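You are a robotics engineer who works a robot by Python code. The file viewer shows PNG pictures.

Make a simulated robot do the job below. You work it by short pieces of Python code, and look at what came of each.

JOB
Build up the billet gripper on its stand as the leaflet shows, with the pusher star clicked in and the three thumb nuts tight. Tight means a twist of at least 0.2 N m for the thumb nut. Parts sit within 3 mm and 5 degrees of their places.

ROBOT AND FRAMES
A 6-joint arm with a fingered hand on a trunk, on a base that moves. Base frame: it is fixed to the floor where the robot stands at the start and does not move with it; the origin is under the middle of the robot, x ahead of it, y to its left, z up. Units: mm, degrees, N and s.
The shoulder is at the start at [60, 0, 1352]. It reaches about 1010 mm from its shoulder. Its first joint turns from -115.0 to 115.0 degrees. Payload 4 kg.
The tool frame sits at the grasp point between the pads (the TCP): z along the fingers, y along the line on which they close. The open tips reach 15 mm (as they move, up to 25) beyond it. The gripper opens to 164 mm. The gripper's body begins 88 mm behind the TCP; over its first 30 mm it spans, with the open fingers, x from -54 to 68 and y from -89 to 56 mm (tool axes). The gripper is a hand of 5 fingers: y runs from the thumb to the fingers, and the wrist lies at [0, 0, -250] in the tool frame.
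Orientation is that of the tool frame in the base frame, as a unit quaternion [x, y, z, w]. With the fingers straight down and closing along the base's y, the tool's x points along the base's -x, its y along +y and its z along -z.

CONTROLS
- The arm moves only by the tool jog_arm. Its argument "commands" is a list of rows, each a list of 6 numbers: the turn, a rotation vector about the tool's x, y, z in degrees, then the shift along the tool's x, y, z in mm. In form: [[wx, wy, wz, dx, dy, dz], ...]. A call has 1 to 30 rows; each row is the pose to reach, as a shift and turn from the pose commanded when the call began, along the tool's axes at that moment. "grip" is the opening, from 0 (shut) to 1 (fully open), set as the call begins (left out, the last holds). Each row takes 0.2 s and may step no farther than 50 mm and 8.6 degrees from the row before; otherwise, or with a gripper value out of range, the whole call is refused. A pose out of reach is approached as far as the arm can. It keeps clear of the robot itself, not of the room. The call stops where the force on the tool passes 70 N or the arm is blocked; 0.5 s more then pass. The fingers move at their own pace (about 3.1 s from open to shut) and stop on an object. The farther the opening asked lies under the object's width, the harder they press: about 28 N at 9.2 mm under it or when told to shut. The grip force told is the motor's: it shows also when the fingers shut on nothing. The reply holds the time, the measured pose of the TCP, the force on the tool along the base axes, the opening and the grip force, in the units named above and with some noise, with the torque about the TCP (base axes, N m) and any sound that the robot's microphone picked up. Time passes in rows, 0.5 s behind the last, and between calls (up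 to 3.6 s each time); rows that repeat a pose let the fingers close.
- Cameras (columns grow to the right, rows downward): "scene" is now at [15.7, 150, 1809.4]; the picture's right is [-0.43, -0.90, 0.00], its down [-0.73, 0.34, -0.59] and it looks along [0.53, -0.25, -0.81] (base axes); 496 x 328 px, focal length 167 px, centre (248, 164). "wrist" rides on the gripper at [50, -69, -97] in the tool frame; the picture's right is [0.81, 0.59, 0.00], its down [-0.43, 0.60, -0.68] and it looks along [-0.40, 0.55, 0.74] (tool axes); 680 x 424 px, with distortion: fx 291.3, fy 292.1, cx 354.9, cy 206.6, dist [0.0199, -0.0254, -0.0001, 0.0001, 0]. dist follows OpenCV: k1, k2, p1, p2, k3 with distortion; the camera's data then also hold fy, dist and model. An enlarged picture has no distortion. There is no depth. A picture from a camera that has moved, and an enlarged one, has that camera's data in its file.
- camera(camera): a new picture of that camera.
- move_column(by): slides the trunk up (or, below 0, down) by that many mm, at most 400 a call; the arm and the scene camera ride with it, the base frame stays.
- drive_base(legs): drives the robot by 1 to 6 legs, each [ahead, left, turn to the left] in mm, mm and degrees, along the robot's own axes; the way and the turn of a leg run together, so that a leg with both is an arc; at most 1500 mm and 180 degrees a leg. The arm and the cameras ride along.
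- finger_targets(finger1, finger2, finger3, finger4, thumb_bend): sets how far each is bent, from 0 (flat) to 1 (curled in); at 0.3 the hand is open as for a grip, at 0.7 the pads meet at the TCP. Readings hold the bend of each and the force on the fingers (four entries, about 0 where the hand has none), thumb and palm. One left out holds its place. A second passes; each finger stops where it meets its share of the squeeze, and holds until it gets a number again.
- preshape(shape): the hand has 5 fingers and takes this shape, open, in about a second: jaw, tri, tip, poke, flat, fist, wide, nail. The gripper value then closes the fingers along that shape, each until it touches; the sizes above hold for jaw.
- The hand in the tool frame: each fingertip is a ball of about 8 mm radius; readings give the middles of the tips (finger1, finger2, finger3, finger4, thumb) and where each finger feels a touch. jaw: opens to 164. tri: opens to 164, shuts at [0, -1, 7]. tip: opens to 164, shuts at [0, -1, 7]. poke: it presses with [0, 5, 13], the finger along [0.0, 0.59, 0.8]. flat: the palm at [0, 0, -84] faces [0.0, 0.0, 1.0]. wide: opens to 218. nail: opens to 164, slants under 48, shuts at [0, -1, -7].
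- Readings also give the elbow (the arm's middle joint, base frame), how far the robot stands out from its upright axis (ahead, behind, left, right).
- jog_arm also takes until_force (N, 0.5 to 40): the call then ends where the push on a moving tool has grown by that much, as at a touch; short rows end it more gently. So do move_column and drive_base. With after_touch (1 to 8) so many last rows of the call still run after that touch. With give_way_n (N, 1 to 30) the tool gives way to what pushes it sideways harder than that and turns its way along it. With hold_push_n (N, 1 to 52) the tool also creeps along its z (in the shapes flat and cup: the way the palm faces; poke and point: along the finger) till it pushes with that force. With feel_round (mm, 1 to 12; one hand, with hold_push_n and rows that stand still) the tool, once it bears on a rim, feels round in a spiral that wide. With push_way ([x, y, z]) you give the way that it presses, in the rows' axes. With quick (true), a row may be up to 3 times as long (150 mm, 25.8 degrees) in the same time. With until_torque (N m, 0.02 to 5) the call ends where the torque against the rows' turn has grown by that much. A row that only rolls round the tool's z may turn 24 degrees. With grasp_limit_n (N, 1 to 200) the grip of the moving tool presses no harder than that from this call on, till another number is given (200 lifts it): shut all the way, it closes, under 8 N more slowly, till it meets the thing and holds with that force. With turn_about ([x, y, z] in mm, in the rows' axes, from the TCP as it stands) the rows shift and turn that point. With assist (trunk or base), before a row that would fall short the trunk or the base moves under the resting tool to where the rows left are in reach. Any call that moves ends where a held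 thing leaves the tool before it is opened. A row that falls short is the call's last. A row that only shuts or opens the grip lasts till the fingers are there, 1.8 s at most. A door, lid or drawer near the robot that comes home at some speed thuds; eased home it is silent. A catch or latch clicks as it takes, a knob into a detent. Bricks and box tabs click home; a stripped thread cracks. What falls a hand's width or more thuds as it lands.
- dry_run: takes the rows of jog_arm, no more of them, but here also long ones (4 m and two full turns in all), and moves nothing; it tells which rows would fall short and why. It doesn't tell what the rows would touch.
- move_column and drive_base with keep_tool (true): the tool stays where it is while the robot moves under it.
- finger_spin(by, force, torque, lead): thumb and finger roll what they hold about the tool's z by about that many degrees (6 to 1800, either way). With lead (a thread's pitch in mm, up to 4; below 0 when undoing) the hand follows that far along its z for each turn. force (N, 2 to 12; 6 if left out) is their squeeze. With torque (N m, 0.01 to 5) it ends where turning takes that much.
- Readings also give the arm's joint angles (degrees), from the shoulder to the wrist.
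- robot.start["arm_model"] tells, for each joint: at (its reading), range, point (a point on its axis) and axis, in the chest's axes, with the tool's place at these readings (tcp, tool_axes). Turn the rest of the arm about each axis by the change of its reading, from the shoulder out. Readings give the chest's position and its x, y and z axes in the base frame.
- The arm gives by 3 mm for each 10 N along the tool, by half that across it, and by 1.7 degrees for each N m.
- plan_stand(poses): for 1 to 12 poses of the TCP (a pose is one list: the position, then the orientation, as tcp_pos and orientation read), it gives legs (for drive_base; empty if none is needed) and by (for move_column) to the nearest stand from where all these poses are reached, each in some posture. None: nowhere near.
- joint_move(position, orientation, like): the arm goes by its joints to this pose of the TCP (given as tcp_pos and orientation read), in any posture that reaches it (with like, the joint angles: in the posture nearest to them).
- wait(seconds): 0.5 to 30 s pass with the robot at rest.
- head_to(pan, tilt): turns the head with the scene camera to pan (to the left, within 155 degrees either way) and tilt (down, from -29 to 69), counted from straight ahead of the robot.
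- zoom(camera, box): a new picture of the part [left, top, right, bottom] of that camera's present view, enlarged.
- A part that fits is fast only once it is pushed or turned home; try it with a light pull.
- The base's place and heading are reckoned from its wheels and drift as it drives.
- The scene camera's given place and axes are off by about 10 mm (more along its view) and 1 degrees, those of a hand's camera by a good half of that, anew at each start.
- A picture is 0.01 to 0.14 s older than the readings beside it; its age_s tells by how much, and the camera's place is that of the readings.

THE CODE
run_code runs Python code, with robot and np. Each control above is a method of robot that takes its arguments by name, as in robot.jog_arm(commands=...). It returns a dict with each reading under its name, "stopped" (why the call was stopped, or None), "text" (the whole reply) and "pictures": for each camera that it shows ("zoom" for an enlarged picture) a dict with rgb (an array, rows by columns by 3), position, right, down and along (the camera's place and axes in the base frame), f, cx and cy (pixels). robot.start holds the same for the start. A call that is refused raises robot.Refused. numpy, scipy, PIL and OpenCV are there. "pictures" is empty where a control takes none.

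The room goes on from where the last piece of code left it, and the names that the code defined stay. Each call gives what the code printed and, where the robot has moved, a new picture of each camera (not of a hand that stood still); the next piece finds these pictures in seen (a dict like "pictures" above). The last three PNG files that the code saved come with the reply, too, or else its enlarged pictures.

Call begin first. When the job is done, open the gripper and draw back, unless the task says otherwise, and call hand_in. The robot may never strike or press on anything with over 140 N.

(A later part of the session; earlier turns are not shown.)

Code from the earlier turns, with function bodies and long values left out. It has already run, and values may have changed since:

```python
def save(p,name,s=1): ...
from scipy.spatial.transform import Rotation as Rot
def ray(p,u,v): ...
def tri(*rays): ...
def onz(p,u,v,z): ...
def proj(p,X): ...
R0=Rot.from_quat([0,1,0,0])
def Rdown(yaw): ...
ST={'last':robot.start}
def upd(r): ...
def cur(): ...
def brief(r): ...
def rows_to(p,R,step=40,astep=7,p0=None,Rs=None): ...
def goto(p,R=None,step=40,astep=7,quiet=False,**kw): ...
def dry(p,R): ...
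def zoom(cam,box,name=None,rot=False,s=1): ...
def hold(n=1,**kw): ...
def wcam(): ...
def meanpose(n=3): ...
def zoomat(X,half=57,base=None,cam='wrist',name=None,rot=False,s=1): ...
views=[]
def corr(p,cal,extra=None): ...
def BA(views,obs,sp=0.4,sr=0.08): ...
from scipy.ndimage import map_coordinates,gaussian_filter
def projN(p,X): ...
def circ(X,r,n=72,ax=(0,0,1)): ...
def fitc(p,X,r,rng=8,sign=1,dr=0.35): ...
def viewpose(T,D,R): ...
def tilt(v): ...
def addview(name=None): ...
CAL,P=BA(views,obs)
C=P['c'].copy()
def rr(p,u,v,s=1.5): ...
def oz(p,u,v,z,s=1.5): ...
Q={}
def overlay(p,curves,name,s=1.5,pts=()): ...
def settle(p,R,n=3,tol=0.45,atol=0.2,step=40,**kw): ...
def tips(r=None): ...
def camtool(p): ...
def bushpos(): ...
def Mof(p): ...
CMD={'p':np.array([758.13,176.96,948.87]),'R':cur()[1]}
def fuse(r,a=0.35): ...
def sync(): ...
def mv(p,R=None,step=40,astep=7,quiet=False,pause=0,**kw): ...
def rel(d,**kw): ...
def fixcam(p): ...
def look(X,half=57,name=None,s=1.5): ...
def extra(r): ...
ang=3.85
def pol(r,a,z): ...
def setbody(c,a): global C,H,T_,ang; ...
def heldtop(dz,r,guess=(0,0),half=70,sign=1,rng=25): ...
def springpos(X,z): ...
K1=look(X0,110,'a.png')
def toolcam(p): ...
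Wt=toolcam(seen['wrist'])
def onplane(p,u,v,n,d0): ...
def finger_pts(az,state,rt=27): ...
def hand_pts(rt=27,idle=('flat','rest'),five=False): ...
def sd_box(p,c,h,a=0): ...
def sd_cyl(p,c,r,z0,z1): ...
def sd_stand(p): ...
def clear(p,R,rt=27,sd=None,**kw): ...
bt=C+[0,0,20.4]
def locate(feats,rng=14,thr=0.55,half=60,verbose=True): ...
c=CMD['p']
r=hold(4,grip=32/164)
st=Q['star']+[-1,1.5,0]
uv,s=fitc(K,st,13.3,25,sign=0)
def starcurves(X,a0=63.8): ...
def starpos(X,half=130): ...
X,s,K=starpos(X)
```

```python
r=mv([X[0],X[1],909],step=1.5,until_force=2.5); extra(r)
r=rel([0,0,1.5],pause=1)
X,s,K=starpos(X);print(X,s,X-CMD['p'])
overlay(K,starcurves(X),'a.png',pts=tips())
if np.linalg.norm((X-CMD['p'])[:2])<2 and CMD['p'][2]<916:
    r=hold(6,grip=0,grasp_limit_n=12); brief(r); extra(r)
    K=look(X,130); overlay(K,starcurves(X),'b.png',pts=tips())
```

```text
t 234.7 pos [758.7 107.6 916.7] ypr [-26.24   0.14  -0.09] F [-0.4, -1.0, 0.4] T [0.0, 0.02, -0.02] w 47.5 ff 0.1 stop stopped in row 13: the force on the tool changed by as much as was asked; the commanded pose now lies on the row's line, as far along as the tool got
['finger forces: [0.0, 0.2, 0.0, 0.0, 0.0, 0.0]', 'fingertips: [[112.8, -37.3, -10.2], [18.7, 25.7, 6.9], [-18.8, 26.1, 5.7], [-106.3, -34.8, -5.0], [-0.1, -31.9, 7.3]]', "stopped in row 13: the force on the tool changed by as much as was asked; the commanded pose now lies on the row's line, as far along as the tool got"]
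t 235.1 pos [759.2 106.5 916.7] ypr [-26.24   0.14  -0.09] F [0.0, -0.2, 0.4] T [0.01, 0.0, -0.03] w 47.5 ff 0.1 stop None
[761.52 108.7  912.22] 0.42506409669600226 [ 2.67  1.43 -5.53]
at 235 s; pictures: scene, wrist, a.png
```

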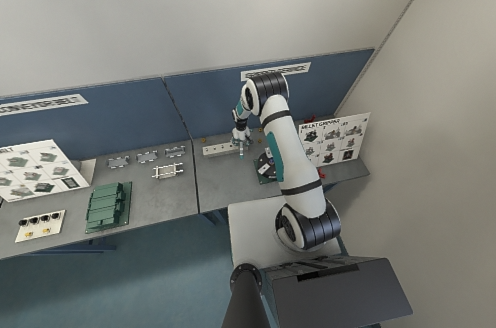

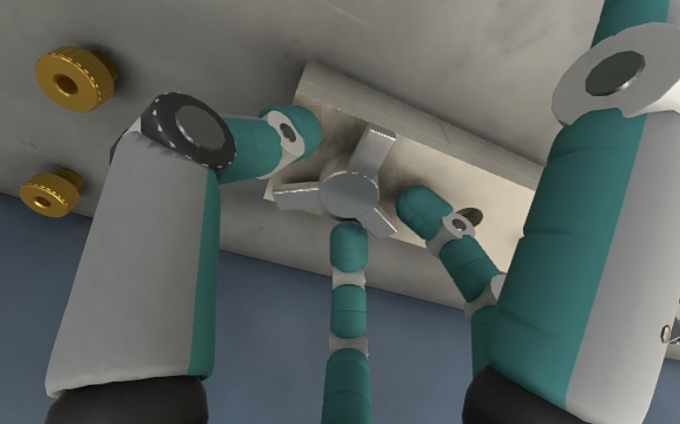

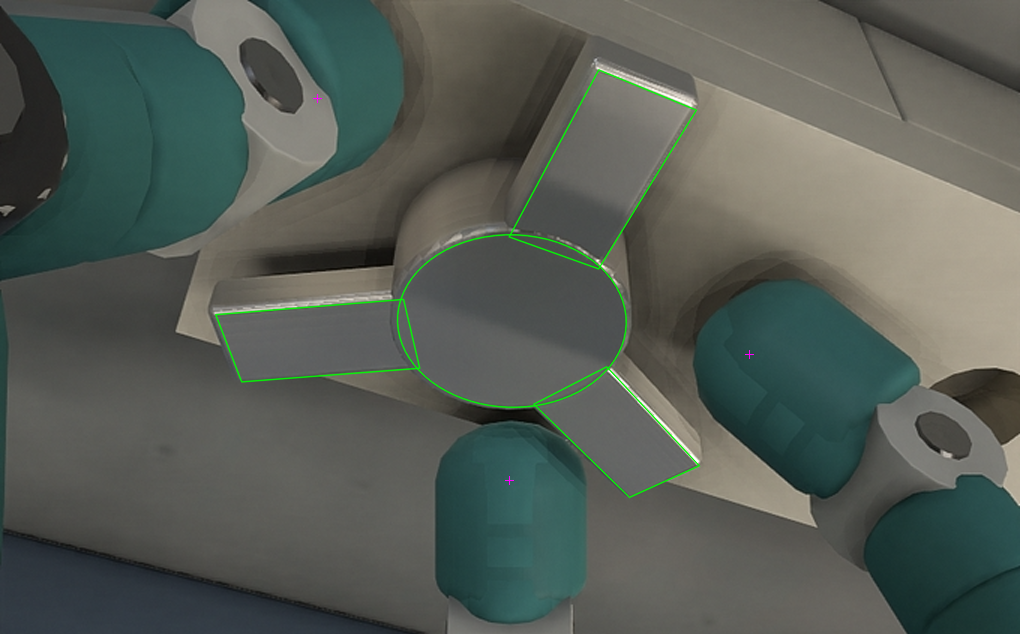

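```python
CMD['p']=np.array([760.3,107.8,914.8])
def mv(p,R=None,step=40,astep=7,quiet=False,pause=0,**kw):
    import re
    if R is None: R=CMD['R']
    p=np.array(p,float)
    while True:
        rows=rows_to(p,R,step,astep,CMD['p'],CMD['R'])
        part=rows[:30-pause]; part=part+[part[-1]]*pause
        p0,R0_=CMD['p'].copy(),CMD['R']
        r=upd(robot.jog_arm(commands=part,**kw))
        l=np.array(part[-1])
        CMD['p']=p0+R0_.apply(l[3:]); CMD['R']=R0_*Rot.from_rotvec(l[:3],degrees=True)
        m=re.search(r'stopped in row (\d+)',r['stopped'] or '')
        if 'hold_push_n' in kw or 'give_way_n' in kw: sync()
        elif r['stopped']:
            d=CMD['p']-p0;L=np.linalg.norm(d)
            if m and L>1e-3 and "row's line" in r['stopped']:
                k=min(int(m.group(1)),len(rows));st_=np.linalg.norm(rows[0][3:])
                s=np.clip((cur()[0]-p0)@d/L,(k-1)*st_-1.0,k*st_)
                CMD['p']=p0+d/L*s; CMD['R']=R0_*Rot.from_rotvec(l[:3]*s/L,degrees=True)
            else: sync()
        elif np.linalg.norm(r['force'])<3.5:
            err=np.linalg.norm(cur()[0]-CMD['p'])
            fuse(r,0.15 if err<6 else 1)
        if len(rows)<=30-pause or r['stopped']: break
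    if not quiet or r['stopped']: brief(r); print('    cmd',CMD['p'])
    return r
def brief(r):
    p=np.array(r['tcp_pos']);R=Rot.from_quat(r['orientation'])
    e=(R*R0.inv()).as_euler('zyx',degrees=True)
    print('t',r['clock'],'pos',p,'ypr',e,'F',r.get('mean force',r['force']),'T',r['ft_torque'],'w',r['grip_width'],'ff',r['finger_force'],'stop',(r['stopped'] or '')[:70])
    known=('clock','tcp_pos','orientation','force','mean force','ft_torque','grip_width','finger_force','shape','joint','elbow','trunk','robot x','stands','chest','head','bend','finger forces','fingertips','touch','stopped in row')
    for l in r['text'].split('\n'):
        if l and not l.startswith(known): print('   >>',l)
def fing(r=None):
    r=r or ST['last']; print('   tips',r['fingertips'],'ff',r['finger forces'],'touch',r.get('touch'))
X,s,K=starpos(X);print(X,s,X-CMD['p'])
r=hold(6,grip=0,grasp_limit_n=12); brief(r); fing()
K=look(X,130); overlay(K,starcurves(X),'b.png',pts=tips())
```

```text
[760.76 107.97 912.22] 0.4570361541749913 [ 0.46  0.17 -2.58]
t 237.8 pos [759.1 106.5 916.5] ypr [-26.24   0.14  -0.09] F [0.04, 0.03, 0.1] T [-0.01, 0.01, 0.0] w 23.4 ff 11.7 stop 
   tips [[90.1, -29.9, 5.2], [11.7, 17.2, 6.8], [-11.8, 17.3, 7.2], [-93.7, -30.5, 3.5], [-0.8, -18.4, 5.6]] ff [0.0, 7.1, 6.7, 0.0, 10.6, 0.0] touch [None, [8.5, 11.4, 6.8], [-8.3, 12.8, 7.2], None, [-0.1, -11.7, 5.7]]
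at 238 s; pictures: scene, wrist, b.png
```

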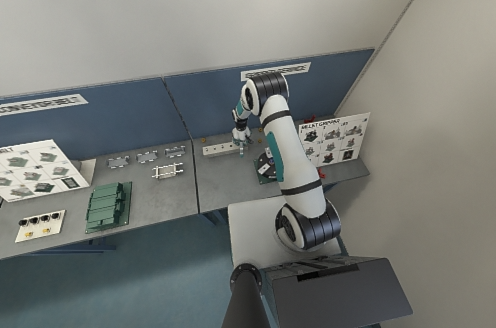

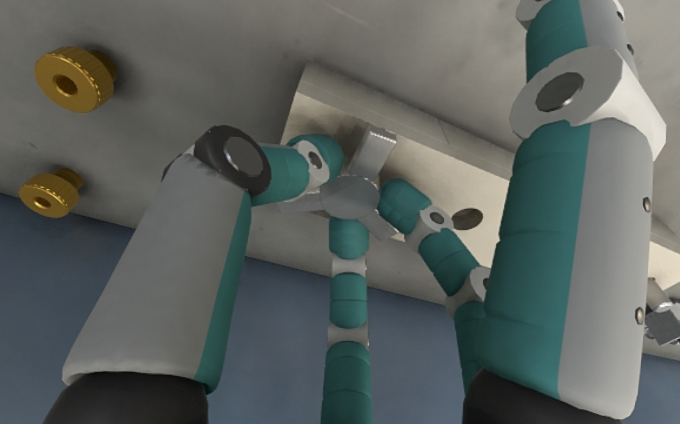

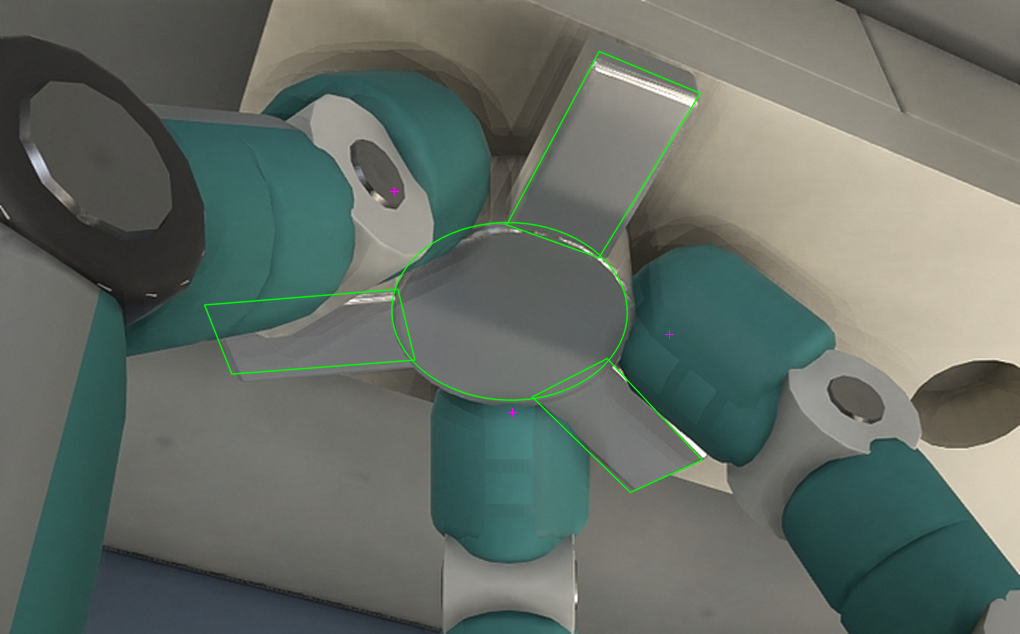

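```python
r=rel([0,0,55],step=4,until_force=6); fing()
c=CMD['p']
K=look(c+[0,0,-18],130)
Xs=c+[0.8,0.5,-2.6]
overlay(K,starcurves(Xs)+[circ(Xs-[0,0,14],13.5),circ(Xs-[0,0,48],5)],'a.png')
S=robot.camera(camera='scene')['pictures']['scene']
zoomat(c+[0,0,-10],42,S,cam='scene',name='b.png',s=2)
```

```text
t 241.0 pos [757.8 105.7 974.4] ypr [-26.24   0.14  -0.09] F [0.8, 0.0, -0.2] T [0.02, -0.01, -0.01] w 23.3 ff 11.8 stop 
    cmd [759.92 107.48 970.49]
   tips [[88.0, -29.6, 5.3], [12.3, 15.8, 6.9], [-11.9, 18.0, 5.2], [-93.7, -30.5, 3.5], [-0.8, -18.4, 5.6]] ff [0.0, 7.0, 7.0, 0.0, 10.6, 0.1] touch [None, [8.6, 12.5, 7.3], [-8.2, 13.4, 5.8], None, [-0.7, -12.9, 6.1]]
at 241 s; pictures: scene, wrist, a.png, b.png
```

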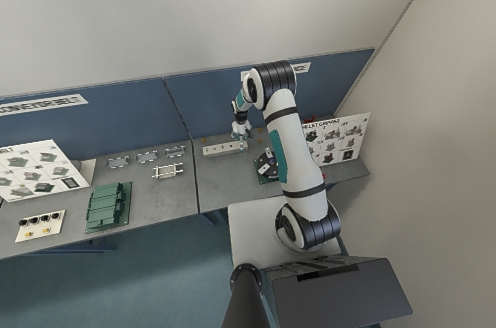

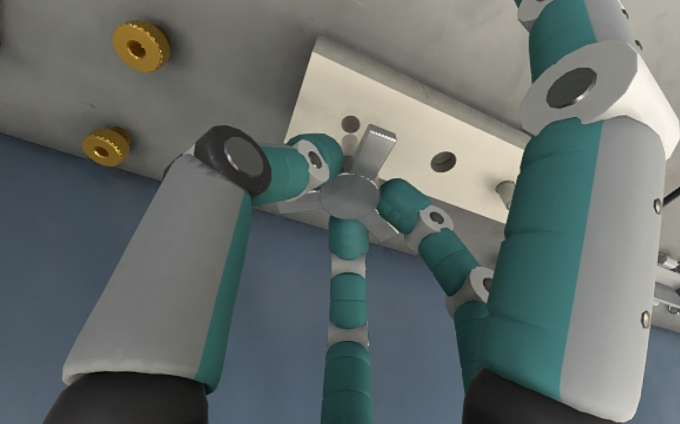

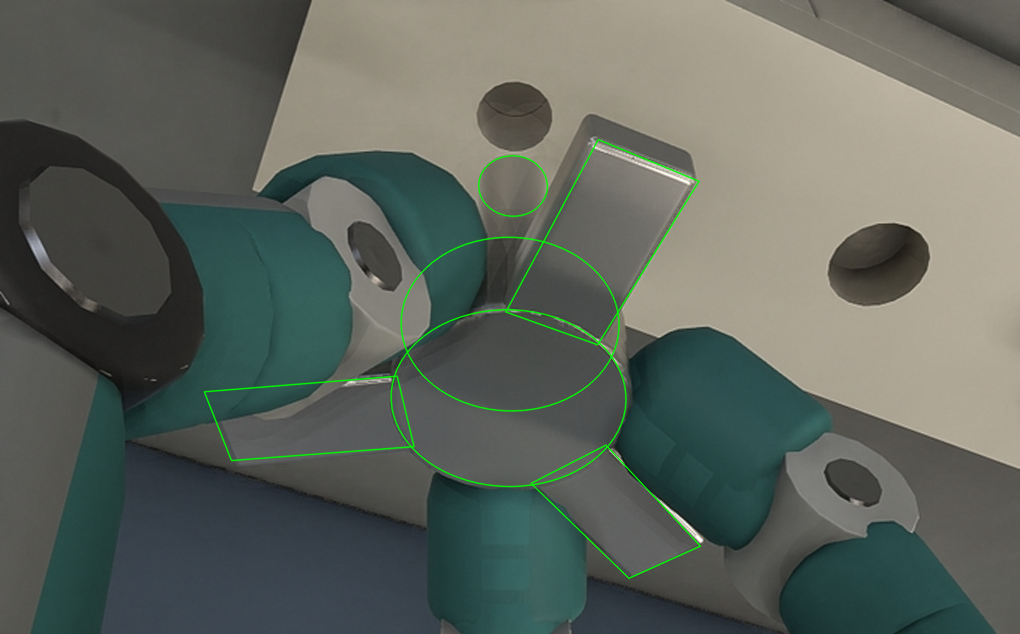

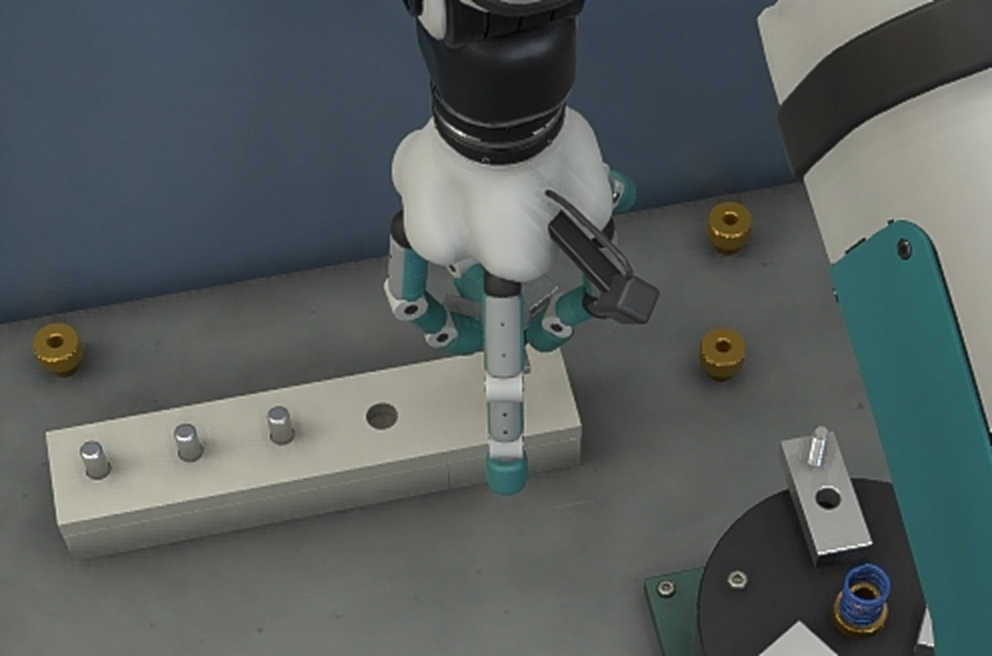

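```python
rel([0,0,95],step=20)
mv([C[0]-0.8,C[1]+0.5,1065],Rdown(-26),step=25)
mv([C[0]-0.8,C[1]+0.5,1040],step=8,pause=1)
c=CMD['p']
t=locate([(H['A'],6.3,1),(H['B'],6.3,1),(H['C'],6.3,1)]);print(t)
Xs=c+[0.8,0.5,-2.6]
K=look(c+[0,0,-45],70)
tt=t[0] if t else np.zeros(3)
overlay(K,starcurves(Xs)+[circ(Xs-[0,0,46],5),circ(bt+tt,8),circ(bt+tt-[0,0,12.4],13)],'a.png')
```

```text
t 242.5 pos [ 758.3  109.8 1066.6] ypr [-26.24   0.14  -0.09] F [-0.1, -0.2, 0.4] T [0.03, 0.03, 0.0] w 23.2 ff 11.7 stop 
    cmd [ 759.68  107.83 1065.66]
t 244.8 pos [ 569.   -42.2 1066.8] ypr [-25.77   0.09   0.14] F [1.1, -1.2, -1.4] T [0.03, 0.01, 0.0] w 23.3 ff 11.6 stop 
    cmd [ 569.47  -41.93 1065.27]
t 246.1 pos [ 570.4  -42.4 1041.5] ypr [-25.77  -0.36   0.04] F [-1.1, -0.1, 0.4] T [0.03, -0.01, -0.04] w 23.3 ff 12.1 stop 
    cmd [ 569.68  -41.96 1040.22]
    [630.41 -38.34 964.  ] 0.21 [ 0.84 -3.46  0.  ]
    [536.82   7.62 964.  ] 0.97 [-0.91  2.17  0.  ]
    [543.82 -96.42 964.  ] 0.99 [-0.99  1.77  0.  ]
(array([-1.13,  1.82,  0.64]), [0.1, 0.1])
at 246 s; pictures: scene, wrist, a.png
```

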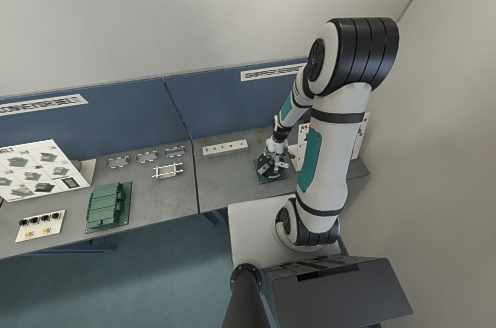

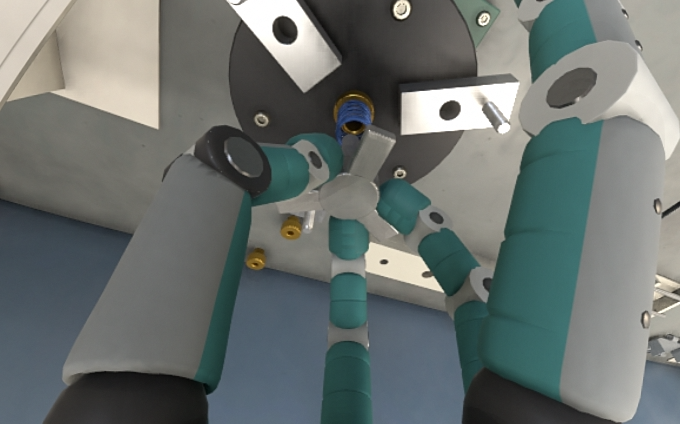

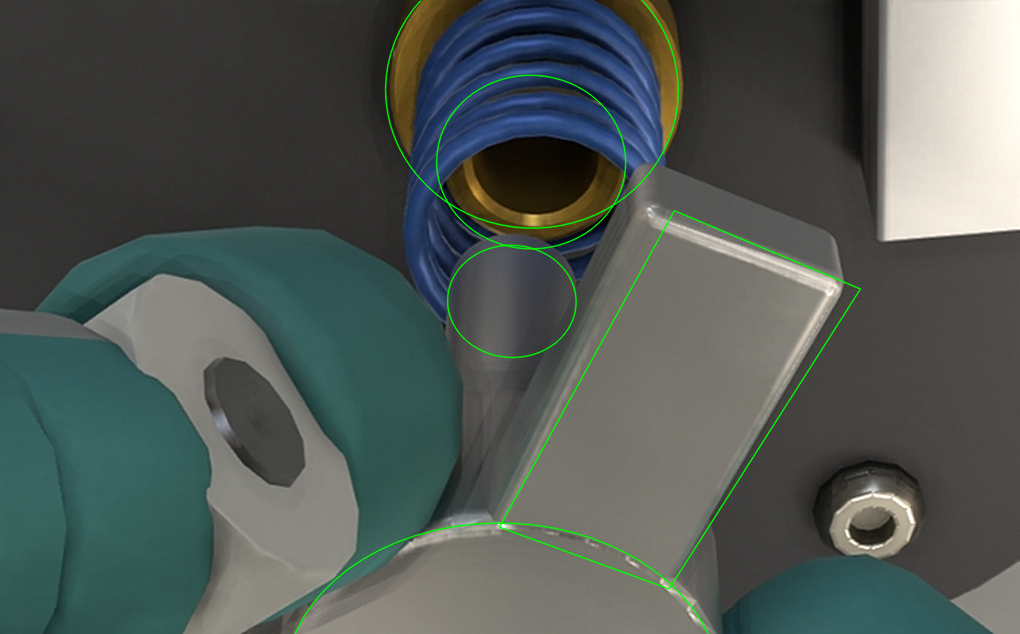

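```python
mv([568.35,-41.0,1036],Rdown(-28),pause=1)
mv([568.35,-41.0,1024],Rdown(-28),step=2,until_force=3)
c=CMD['p']
t=locate([(H['B'],6.3,1),(H['C'],6.3,1)]);print(t)
K=look(c+[0,0,-45],70,'a.png')
r=mv([568.35,-41.0,999],Rdown(-28),step=1,until_force=4); fing()
K=look(CMD['p']+[0,0,-25],110,'b.png')
```

```text
t 246.6 pos [ 568.7  -40.5 1036.9] ypr [-27.77  -0.19  -0.17] F [-0.3, -0.2, -0.7] T [0.01, 0.02, -0.01] w 23.3 ff 11.9 stop 
    cmd [ 568.4   -40.92 1036.13]
t 248.4 pos [ 568.6  -41.7 1025. ] ypr [-27.77  -0.19  -0.17] F [-0.1, -0.4, -1.3] T [0.0, 0.02, 0.0] w 23.3 ff 11.8 stop 
    cmd [ 568.39  -41.11 1024.15]
    [536.82   7.62 964.  ] 0.98 [-0.79  1.79  0.  ]
    [543.82 -96.42 964.  ] 0.99 [-0.85  1.76  0.  ]
(array([-0.83,  1.76,  0.04]), [0.0, 0.0])
t 254.1 pos [ 569.4  -42.6 1000.1] ypr [-27.77  -0.19  -0.17] F [0.1, 0.4, 1.5] T [-0.03, -0.01, -0.02] w 23.6 ff 11.7 stop 
    cmd [568.51 -41.24 999.16]
   tips [[88.0, -29.6, 5.3], [11.6, 16.2, 5.7], [-11.6, 17.2, 6.5], [-93.7, -30.5, 3.5], [-0.8, -18.4, 5.6]] ff [0.1, 8.1, 8.0, 0.0, 10.6, 0.0] touch [None, [8.2, 13.2, 6.3], [-8.9, 13.0, 6.0], None, [0.0, -13.0, 5.8]]
at 254 s; pictures: scene, wrist, a.png, b.png
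```

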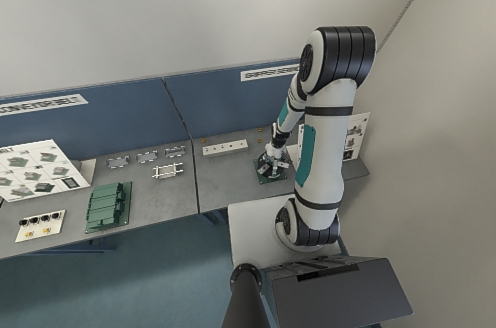

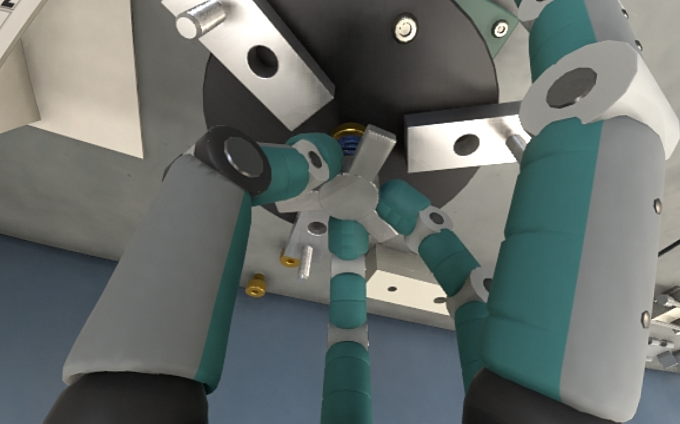

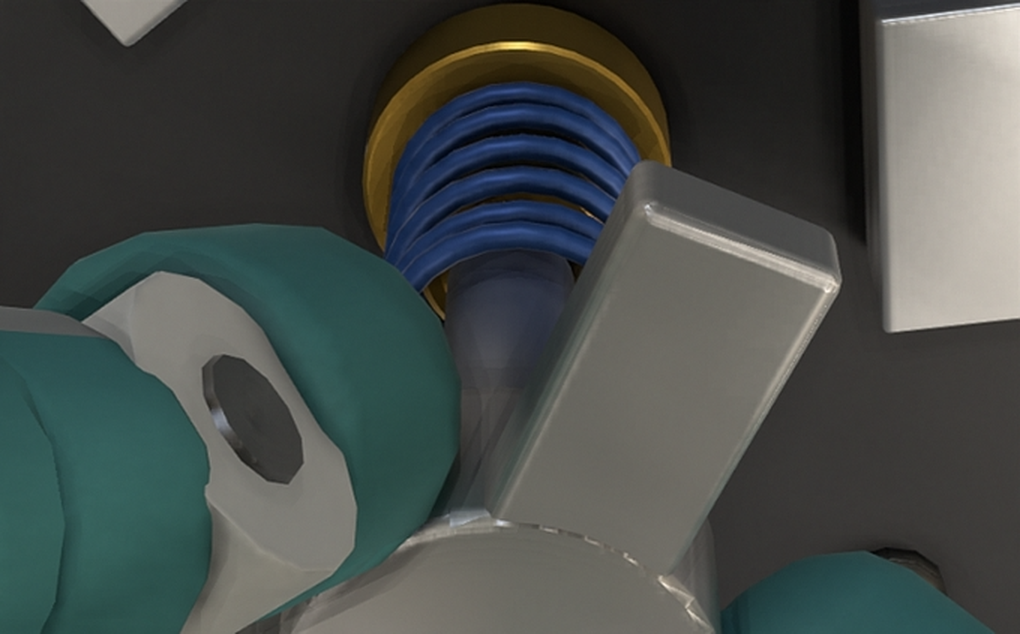

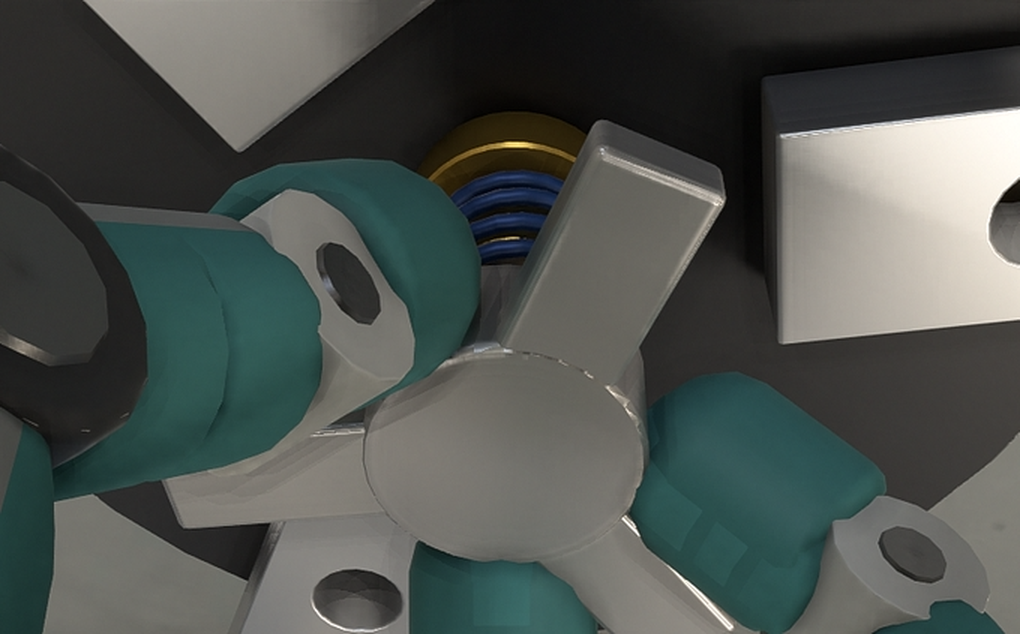

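```python
r=hold(3,grip=0,grasp_limit_n=22); brief(r)
for i in range(10):
    r=rel([0,0,-1.5],pause=2,quiet=True); brief(r); print('    cmd',CMD['p'],r['fingertips'][4],r['touch'][4])
    if 'click' in r['text'] or r['mean force'][2]>18: break
K=look(CMD['p']+[0,0,-25],110,'b.png')
```

```text
t 254.7 pos [569.3 -42.7 999.8] ypr [-27.77  -0.19  -0.17] F [0.26, 0.07, 0.45] T [0.01, -0.04, 0.02] w 23.8 ff 21.8 stop 
t 255.4 pos [569.3 -42.1 999.6] ypr [-27.77  -0.19  -0.17] F [0.22, -0.56, 1.78] T [-0.02, -0.02, 0.01] w 24.0 ff 22.2 stop 
    cmd [568.63 -41.37 997.96] [0.4, -16.5, 5.6] [-0.1, -11.9, 5.8]
t 256.1 pos [569.3 -41.9 999.8] ypr [-27.77  -0.42  -0.22] F [0.27, -2.06, 5.64] T [-0.01, -0.03, -0.02] w 23.9 ff 22.1 stop 
   >> heard: snap
    cmd [568.63 -41.37 996.46] [0.4, -16.5, 5.6] [-0.3, -13.2, 5.8]
t 256.8 pos [569.3 -41.9 999.5] ypr [-27.77  -0.53  -0.25] F [0.49, -0.93, 9.9] T [-0.03, 0.0, 0.0] w 24.0 ff 21.8 stop 
    cmd [568.63 -41.37 994.96] [0.4, -16.5, 5.6] [0.0, -12.4, 6.3]
t 257.7 pos [569.3 -42.  999.3] ypr [-27.77  -0.56  -0.14] F [0.82, -0.17, 12.85] T [0.01, 0.0, 0.01] w 24.2 ff 22.1 stop 
    cmd [568.63 -41.37 993.46] [0.4, -16.5, 5.6] [0.1, -12.5, 5.8]
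t 258.4 pos [570.2 -43.2 998. ] ypr [-27.77  -0.56  -0.14] F [0.05, -0.11, 15.54] T [0.0, -0.04, -0.01] w 24.3 ff 21.6 stop 
    cmd [568.63 -41.37 991.96] [0.4, -16.5, 5.6] [-0.1, -11.9, 6.0]
t 259.1 pos [570.2 -43.3 997.7] ypr [-27.77  -0.64  -0.28] F [-0.2, -0.5, 20.29] T [0.05, -0.02, -0.02] w 24.6 ff 22.1 stop 
    cmd [568.63 -41.37 990.46] [0.4, -16.5, 5.6] [-0.1, -11.8, 6.3]
at 259 s; pictures: scene, wrist, b.png
```

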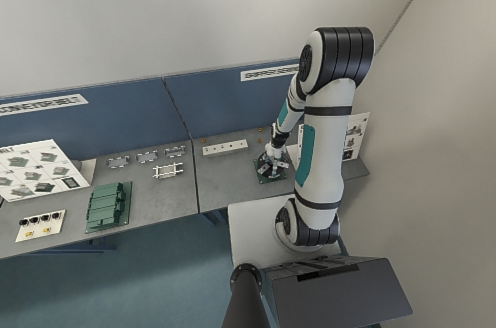

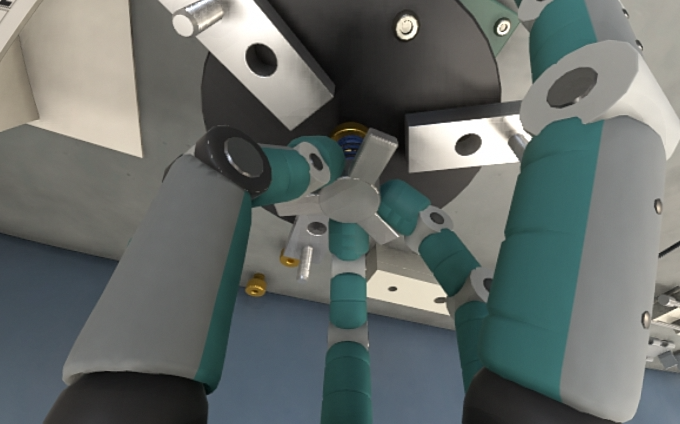

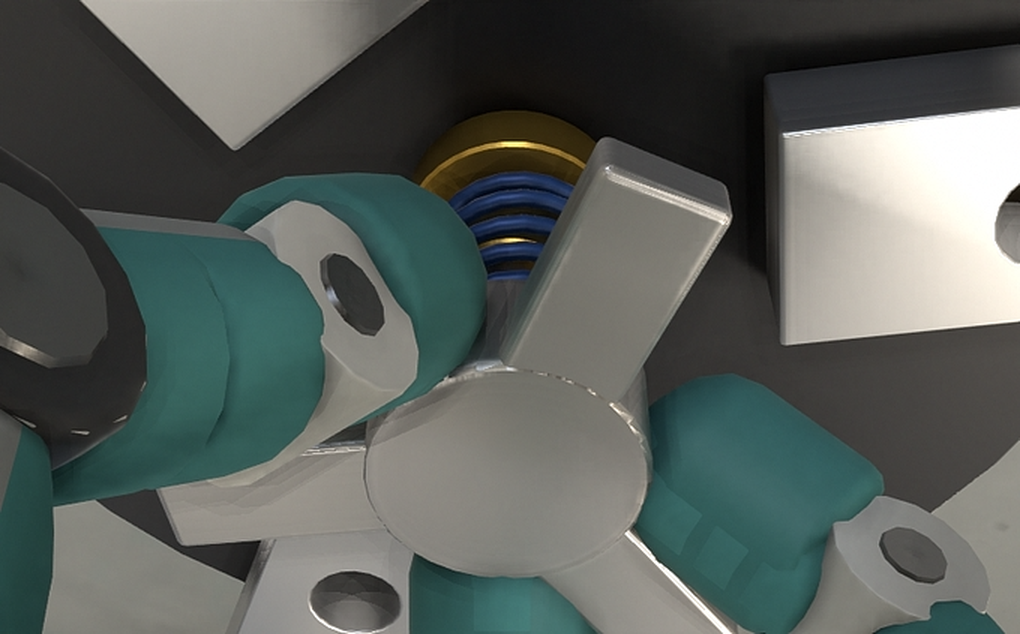

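```python
r=mv([568.8,-41.6,998.5],step=2,pause=2)
for i in range(5):
    r=rel([0,0,1.0],pause=2,quiet=True); brief(r); print('    cmd',CMD['p'])
    if r['mean force'][2]<-3.5: break
r=mv([568.8,-41.6,999.2],step=2,pause=2)
```

```text
t 260.6 pos [569.6 -42.8 997.9] ypr [-27.66  -0.31  -0.19] F [-0.35, 0.11, 2.96] T [0.02, -0.02, -0.02] w 24.5 ff 21.7 stop 
    cmd [568.8 -41.6 998.5]
t 261.3 pos [569.6 -42.9 998. ] ypr [-27.66  -0.31  -0.19] F [-0.42, 0.07, 1.83] T [0.02, 0.01, 0.0] w 24.2 ff 22.3 stop 
    cmd [568.92 -41.8  999.27]
t 262.0 pos [569.5 -42.9 998.2] ypr [-27.66  -0.31  -0.19] F [-0.31, 0.79, -0.22] T [0.04, 0.02, -0.02] w 24.2 ff 22.2 stop 
    cmd [569.01 -41.96 999.96]
t 262.9 pos [ 568.8  -42.1 1000.3] ypr [-27.66  -0.31  -0.19] F [0.77, 0.85, -3.82] T [0.04, 0.02, -0.03] w 24.0 ff 21.9 stop 
    cmd [ 569.01  -41.96 1000.96]
t 263.6 pos [ 568.7  -41.9 1000.3] ypr [-27.66  -0.31  -0.19] F [0.27, 1.08, -1.74] T [0.02, 0.02, -0.03] w 23.9 ff 21.5 stop 
    cmd [568.78 -41.65 999.37]
at 264 s; pictures: scene, wrist
```

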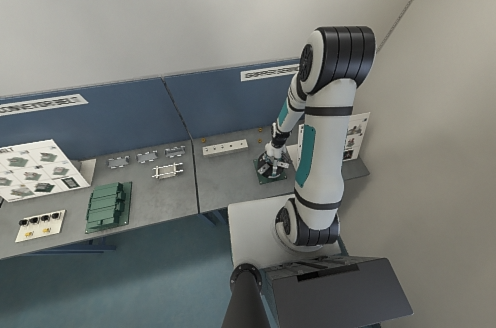

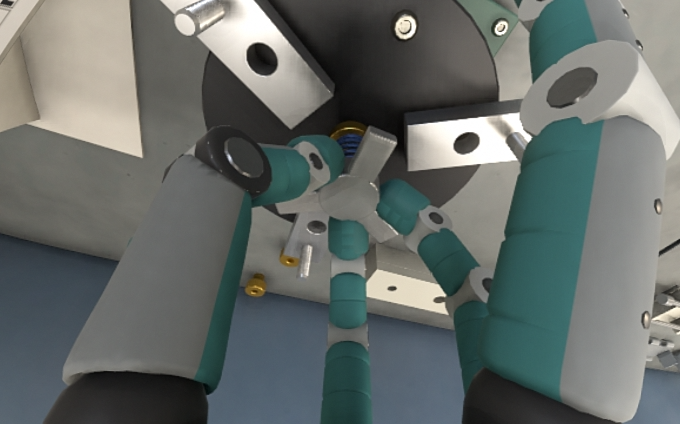

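```python
r=hold(5,grip=48/164); brief(r)
rel([0,0,28],step=5)
hold(2,grip=80/164)
rel([-15,-8,15],pause=1)
t=locate([(H['A'],6.3,1),(H['B'],6.3,1),(H['C'],6.3,1)]);print(t)
Xs=C+t[0]+[0,0,47.3]
K=look(Xs-[0,0,10],110)
overlay(K,starcurves(Xs,63.85)+[circ(C+t[0]+[0,0,8],13)],'a.png')
```

```text
t 266.0 pos [ 568.6  -42.  1000.3] ypr [-27.66  -0.31  -0.19] F [0.23, 0.07, -0.09] T [0.01, -0.02, -0.01] w 47.7 ff 0.1 stop 
t 267.8 pos [ 569.4  -41.8 1029. ] ypr [-27.66  -0.31  -0.19] F [-1.1, 0.1, 0.1] T [-0.01, 0.04, 0.02] w 47.7 ff 0.0 stop 
    cmd [ 568.88  -41.67 1027.61]
t 269.9 pos [ 554.8  -50.1 1041.6] ypr [-28.24  -0.19   0.31] F [-0.1, 0.2, 0.8] T [-0.03, -0.02, -0.01] w 79.2 ff 0.1 stop 
    cmd [ 554.02  -49.73 1042.46]
    [630.41 -38.34 964.  ] 0.95 [-0.63  1.04  0.  ]
    [536.82   7.62 964.  ] 0.95 [-0.97  1.3   0.  ]
    [543.82 -96.42 964.  ] 0.94 [-1.12  0.74  0.  ]
(array([-1.37,  0.8 ,  0.85]), [0.0, 0.1, 0.1])
at 270 s; pictures: scene, wrist, a.png
```

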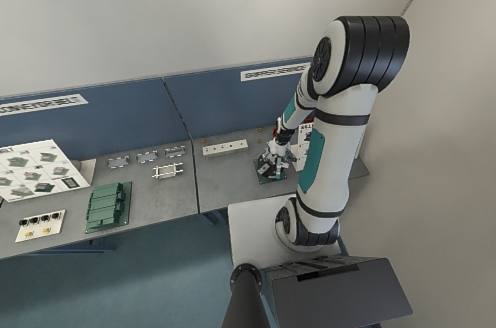

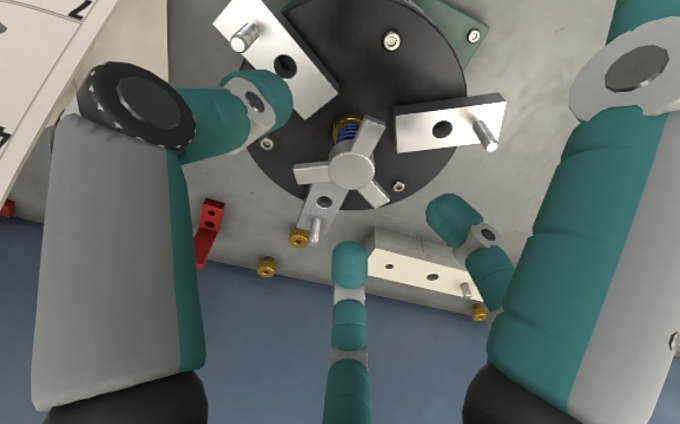

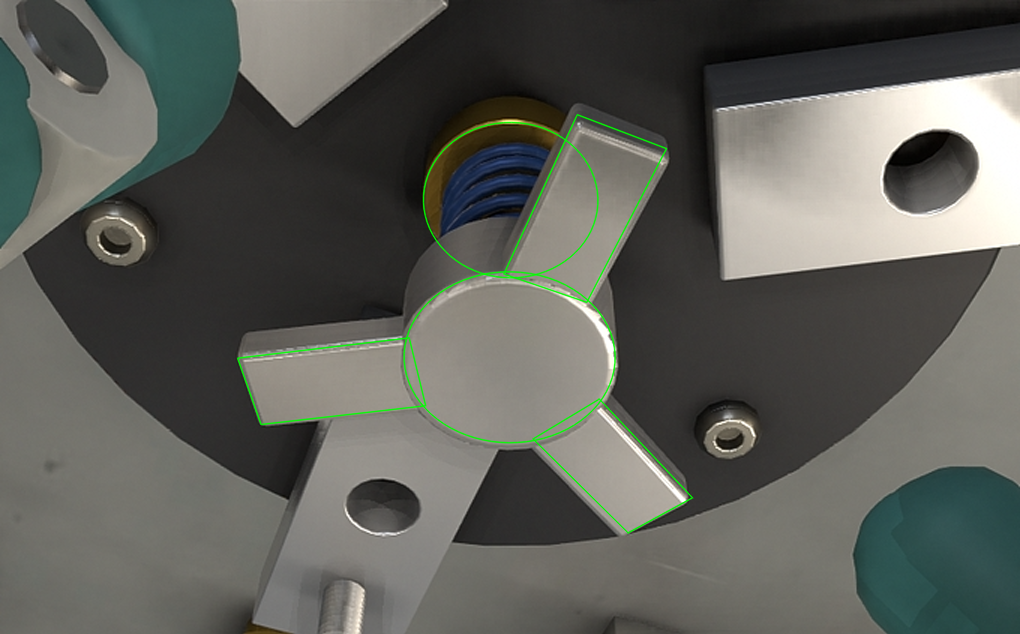

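```python
setbody([569.7,-40.8,950.2],3.85)
print(onplane(Wt,322,170,[1,0,0],9),onplane(Wt,261,176,[1,0,0],11))
print(onplane(Wt,315,161,[1,0,0],9),onplane(Wt,243,156,[1,0,0],11))
TAB=np.array([[12.4,29.0,-12.0,53.5,-38.0],[18,33,-13,56.5,-40],[27,39.7,-14.3,61.1,-42.9],[63,67.9,-16.5,77.4,-49.5],[83.6,84.8,-16,78.4,-50.3]])
def finger_pts(az,state,rt=27):
    if state=='grip':
        v=[np.interp(rt,TAB[:,0],TAB[:,i]) for i in range(1,5)]
        ch=[(46,-100),(v[2],v[3]),(v[0],v[1]),(rt,7)]
    elif state=='flat': ch=[(46,-100),(80.5,-53),(102,-28),(117,-10)]
    elif state=='rest': ch=[(46,-100),(79,-51),(90,-18),(94,5)]
    pts=[];rad=[]
    for (a,b),r_ in zip(zip(ch[:-1],ch[1:]),[(11,11),(11,10),(10,8.5)]):
        for t in np.linspace(0,1,7):
            rr_=a[0]+(b[0]-a[0])*t;z=a[1]+(b[1]-a[1])*t
            pts.append([rr_*np.cos(np.radians(az)),rr_*np.sin(np.radians(az)),z]);rad.append(r_[0]+(r_[1]-r_[0])*t)
    return pts,rad
# leaflet from calibrated views
q3=corr(views[3]['z'],CAL);q2=corr(views[2]['z'],CAL);q1=corr(views[1]['z'],CAL)
print('leaf back corner',tri(rr(q3,801,438),rr(q2,508,521),rr(q1,195,437)))
print('leaf front corner',oz(q2,168,347,862))
b7=corr(views[7]['base'],CAL);b0=corr(views[0]['base'],CAL)
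save(views[7]['base'],'a.png',1.5)
```

```text
[  9.   -27.24 -14.97] [ 11.   -48.03 -42.02]
[  9.   -31.   -14.04] [ 11.  -53.7 -40.7]
leaf back corner (array([ 722.55, -192.83,  862.19]), [1.5, 0.3, 1.3])
leaf front corner [ 530.72 -206.16  862.  ]
at 270 s; pictures: a.png
```

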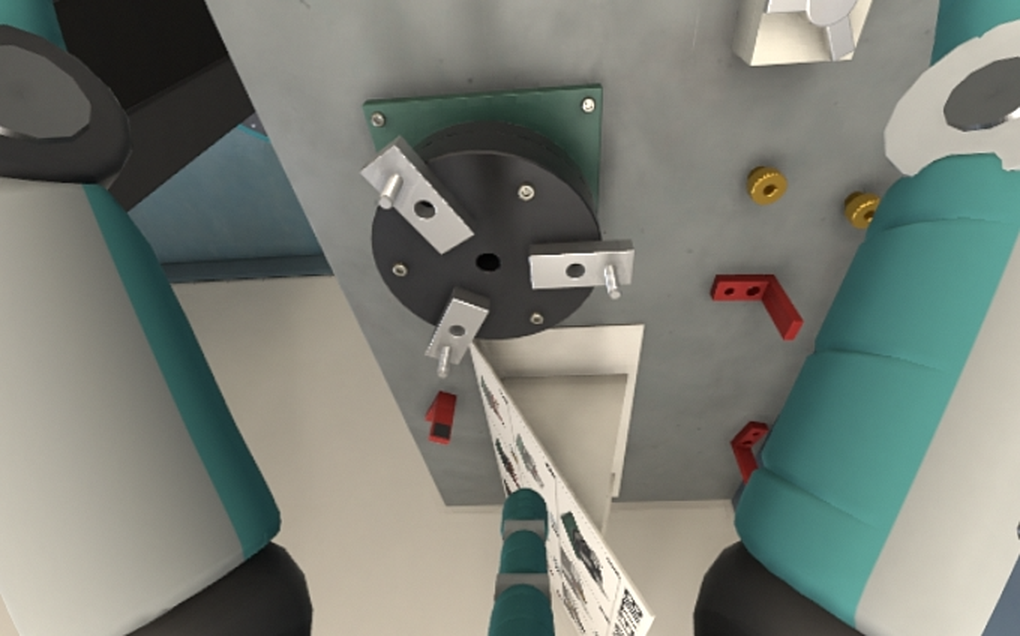

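```python
TAB=np.array([[12.4,27.2,-14.5,48.0,-41.5],[18,31.5,-14,53.7,-41],[27,39.7,-14.3,61.1,-42.9],[63,67.9,-16.5,77.4,-49.5],[83.6,84.8,-16,78.4,-50.3]])
print(oz(K1,0,588,862) if False else '')
PLACED={'star':True,'dowel':set(),'red':set(),'nut':set()}
LEAF0=np.array([530.2,-204.5,862.]);WALL0=np.array([906.,-20,0])
def sd_leaf(p):
    q=Rot.from_euler('z',-ang,degrees=True).apply(p-LEAF0)
    q2=Rot.from_euler('y',60,degrees=True).apply(q)
    return np.minimum(sd_box(q2,[150,-210,0],[151,211,2]),sd_box(q,[96,-210,1],[97,211,2]))
def sd_wall(p):
    q=Rot.from_euler('z',-ang,degrees=True).apply(p-WALL0); return -q[:,0]
def sd_stand(p):
    D=[sd_cyl(p,C,80,862,C[2]),sd_box(p,[C[0],C[1],867],[82,82,5],ang),sd_leaf(p),sd_cyl(p,C,13.5,C[2],C[2]+48)]
    for i,k in enumerate('ABC'):
        a=ang+120*i
        D.append(sd_box(p,pol(63.5,a,C[2]+7),[34,13.5,7],a));D.append(sd_cyl(p,T_[k],4,C[2],C[2]+40))
        D.append(sd_box(p,pol(17,a+60,C[2]+45.5),[17.3,5.5,2.5],a+60))
        if k in PLACED['dowel']: D.append(sd_cyl(p,H[k],6,C[2],C[2]+32))
        if k in PLACED['red']: D+=sd_red(p,k)
        if k in PLACED['nut']: D.append(sd_cyl(p,T_[k],13,C[2]+28,C[2]+52))
    return np.min(D,0)
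def scan(p,rt,yaws=range(-240,96,6),top=6,**kw):
    HP,HR,HL=hand_pts(rt,**{k:v for k,v in kw.items() if k!='sd'});sd=kw.get('sd',sd_stand);o=[]
    for y in yaws:
        d=sd(np.array(p)+Rdown(y).apply(HP))-HR;o.append((y,round(float(d.min()),1),HL[d.argmin()]))
    return o
for k in 'ABC':
    o=scan([*H[k][:2],984],18); print(k,[x for x in o if x[1]>2])
```

```text
A [(-222, 2.2, 'f3'), (-216, 2.4, 'f3'), (-186, 3.3, 'f3'), (-180, 4.3, 'f3'), (-174, 4.3, 'f2'), (0, 4.3, 'f3'), (6, 4.3, 'f2'), (12, 3.9, 'f2'), (42, 2.2, 'f2'), (48, 2.5, 'f2')]
B [(-240, 4.3, 'f3'), (-234, 4.3, 'f2'), (-228, 3.9, 'f2'), (-198, 2.2, 'f2'), (-192, 2.5, 'f2'), (-102, 2.2, 'f3'), (-96, 2.4, 'f3'), (-66, 3.3, 'f3'), (-60, 4.3, 'f3'), (-54, 4.3, 'f2')]
C [(-120, 4.3, 'f3'), (-114, 4.3, 'f2'), (-108, 3.9, 'f2'), (-78, 2.2, 'f2'), (-72, 2.5, 'f2'), (18, 2.2, 'f3'), (24, 2.4, 'f3'), (54, 3.3, 'f3'), (60, 4.3, 'f3'), (66, 4.3, 'f2')]
at 270 s; pictures: none, as the robot has not moved
```

```python
mv([640,100,1050],Rdown(-86))
hold(2,grip=30/164)
d=Q['d1']+[-2.3,2.5,0];d[2]=919.7
mv([d[0],d[1],1000],Rdown(-86))
mv([d[0],d[1],945],Rdown(-86),step=15,pause=1)
def dowelpos(X,rng=40):
    K=look(X,60);uv,s=fitc(K,X,4.6,rng,sign=1,dr=0.3);return onz(K,*uv,X[2]),round(s,2),K
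X,s,K=dowelpos(d);print(X,s,X-CMD['p'])
overlay(K,[circ(X,4.6),circ(X-[0,0,1.2],6),circ([*X[:2],898.3],6)],'a.png')
```

```text
t 272.0 pos [ 638.4   99.2 1048.5] ypr [-86.11   0.47  -0.34] F [0.2, 0.1, 0.4] T [0.02, 0.02, 0.01] w 79.2 ff 0.0 stop 
    cmd [ 639.76   99.88 1049.78]
t 275.7 pos [ 753.2  232.5 1002. ] ypr [-86.03  -0.08  -0.08] F [0.4, -0.9, -0.3] T [0.02, -0.03, 0.03] w 30.6 ff 0.1 stop 
    cmd [ 751.73  233.22 1000.3 ]
t 277.0 pos [754.3 233.4 946.6] ypr [-85.87  -0.08  -0.08] F [0.0, -0.1, 0.7] T [-0.02, -0.01, 0.0] w 30.6 ff 0.1 stop 
    cmd [751.89 233.35 945.24]
[750.06 230.95 919.7 ] 0.4 [ -1.83  -2.4  -25.54]
at 277 s; pictures: scene, wrist, a.png
```

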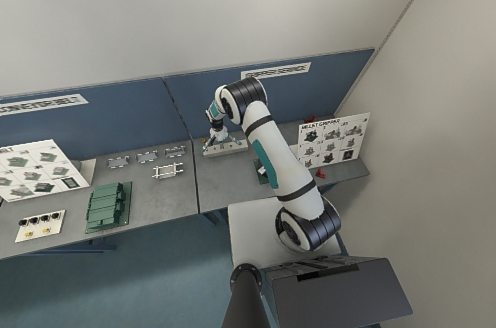

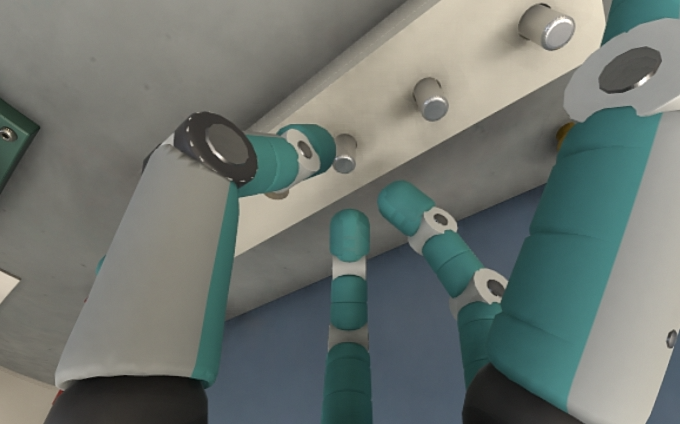

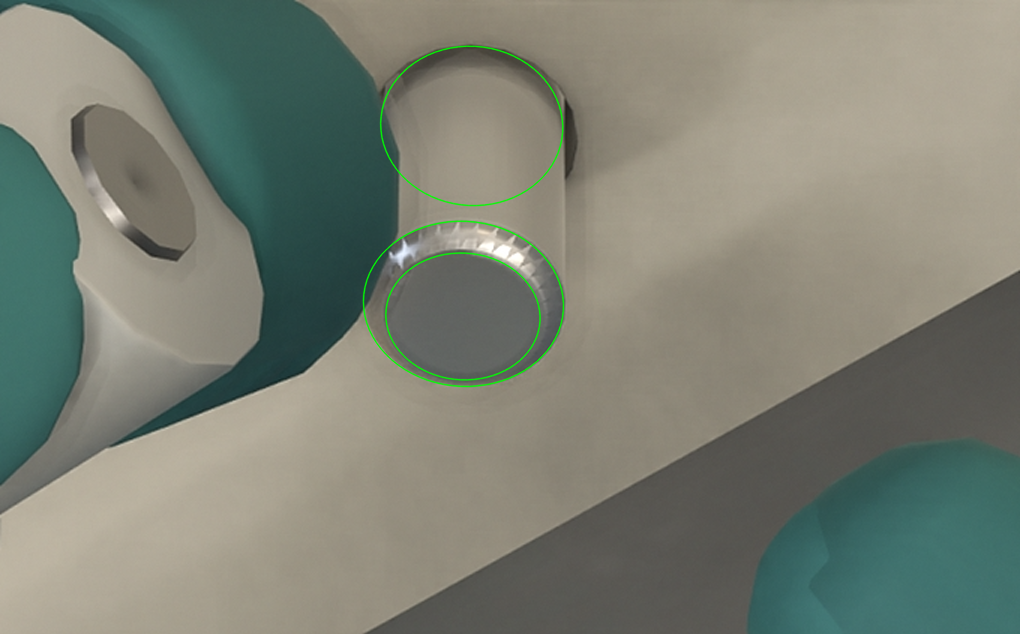

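```python
mv([X[0],X[1],936],pause=1,quiet=True)
mv([X[0],X[1],921],step=3,until_force=3)
X,s,K=dowelpos(X);print(X,s,X-CMD['p'])
if np.linalg.norm((X-CMD['p'])[:2])>0.9: mv([X[0],X[1],921],pause=1)
r=hold(6,grip=0,grasp_limit_n=9); brief(r); fing()
dz=X[2]-CMD['p'][2]
r=rel([0,0,30],step=4,until_force=6); fing()
c=CMD['p'];Xd,s,K=dowelpos(c+[0,0,dz]);print(Xd-c,s)
K=look(c+[0,0,-16],75)
overlay(K,[circ(Xd,4.6),circ(Xd-[0,0,1.2],6),circ(Xd-[0,0,31],6)],'a.png')
```

```text
t 279.1 pos [748.3 230.3 922.4] ypr [-85.87  -0.08  -0.08] F [0.2, -0.6, -0.1] T [0.01, 0.02, 0.0] w 30.6 ff 0.0 stop 
    cmd [749.79 230.85 921.21]
[751.62 232.22 919.7 ] 0.28 [ 1.82  1.36 -1.51]
t 279.7 pos [751.3 232.5 922.8] ypr [-85.87  -0.16   0.01] F [0.5, 0.7, 0.5] T [0.0, 0.04, -0.03] w 30.6 ff 0.0 stop 
    cmd [751.57 232.26 921.27]
t 282.2 pos [751.1 232.4 922.6] ypr [-85.87  -0.08   0.08] F [0.07, 0.03, 0.1] T [0.06, -0.01, 0.03] w 8.5 ff 9.0 stop 
   tips [[94.1, -30.3, 3.2], [6.3, 8.0, 7.3], [-6.6, 9.2, 6.5], [-95.8, -31.1, 2.6], [0.2, -12.1, 6.1]] ff [0.0, 4.9, 3.9, 0.1, 6.5, 0.0] touch [None, [1.9, 4.0, 6.6], [-3.5, 3.6, 6.5], None, [-1.0, -6.3, 6.2]]
t 284.2 pos [752.  232.8 951.3] ypr [-85.87  -0.08  -0.08] F [1.0, -0.1, 0.1] T [0.02, 0.0, -0.01] w 8.2 ff 9.2 stop 
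    cmd [751.64 232.34 951.27]
   tips [[88.9, -29.6, 4.5], [6.3, 8.0, 7.3], [-7.4, 8.9, 6.9], [-89.0, -28.5, 5.3], [0.0, -12.8, 5.9]] ff [0.0, 5.1, 5.0, 0.0, 7.8, 0.0] touch [None, [2.6, 3.9, 6.8], [-4.3, 3.7, 7.4], None, [-0.1, -6.7, 6.0]]
[-2.28 -1.32 -1.57] 0.27
at 284 s; pictures: scene, wrist, a.png
```

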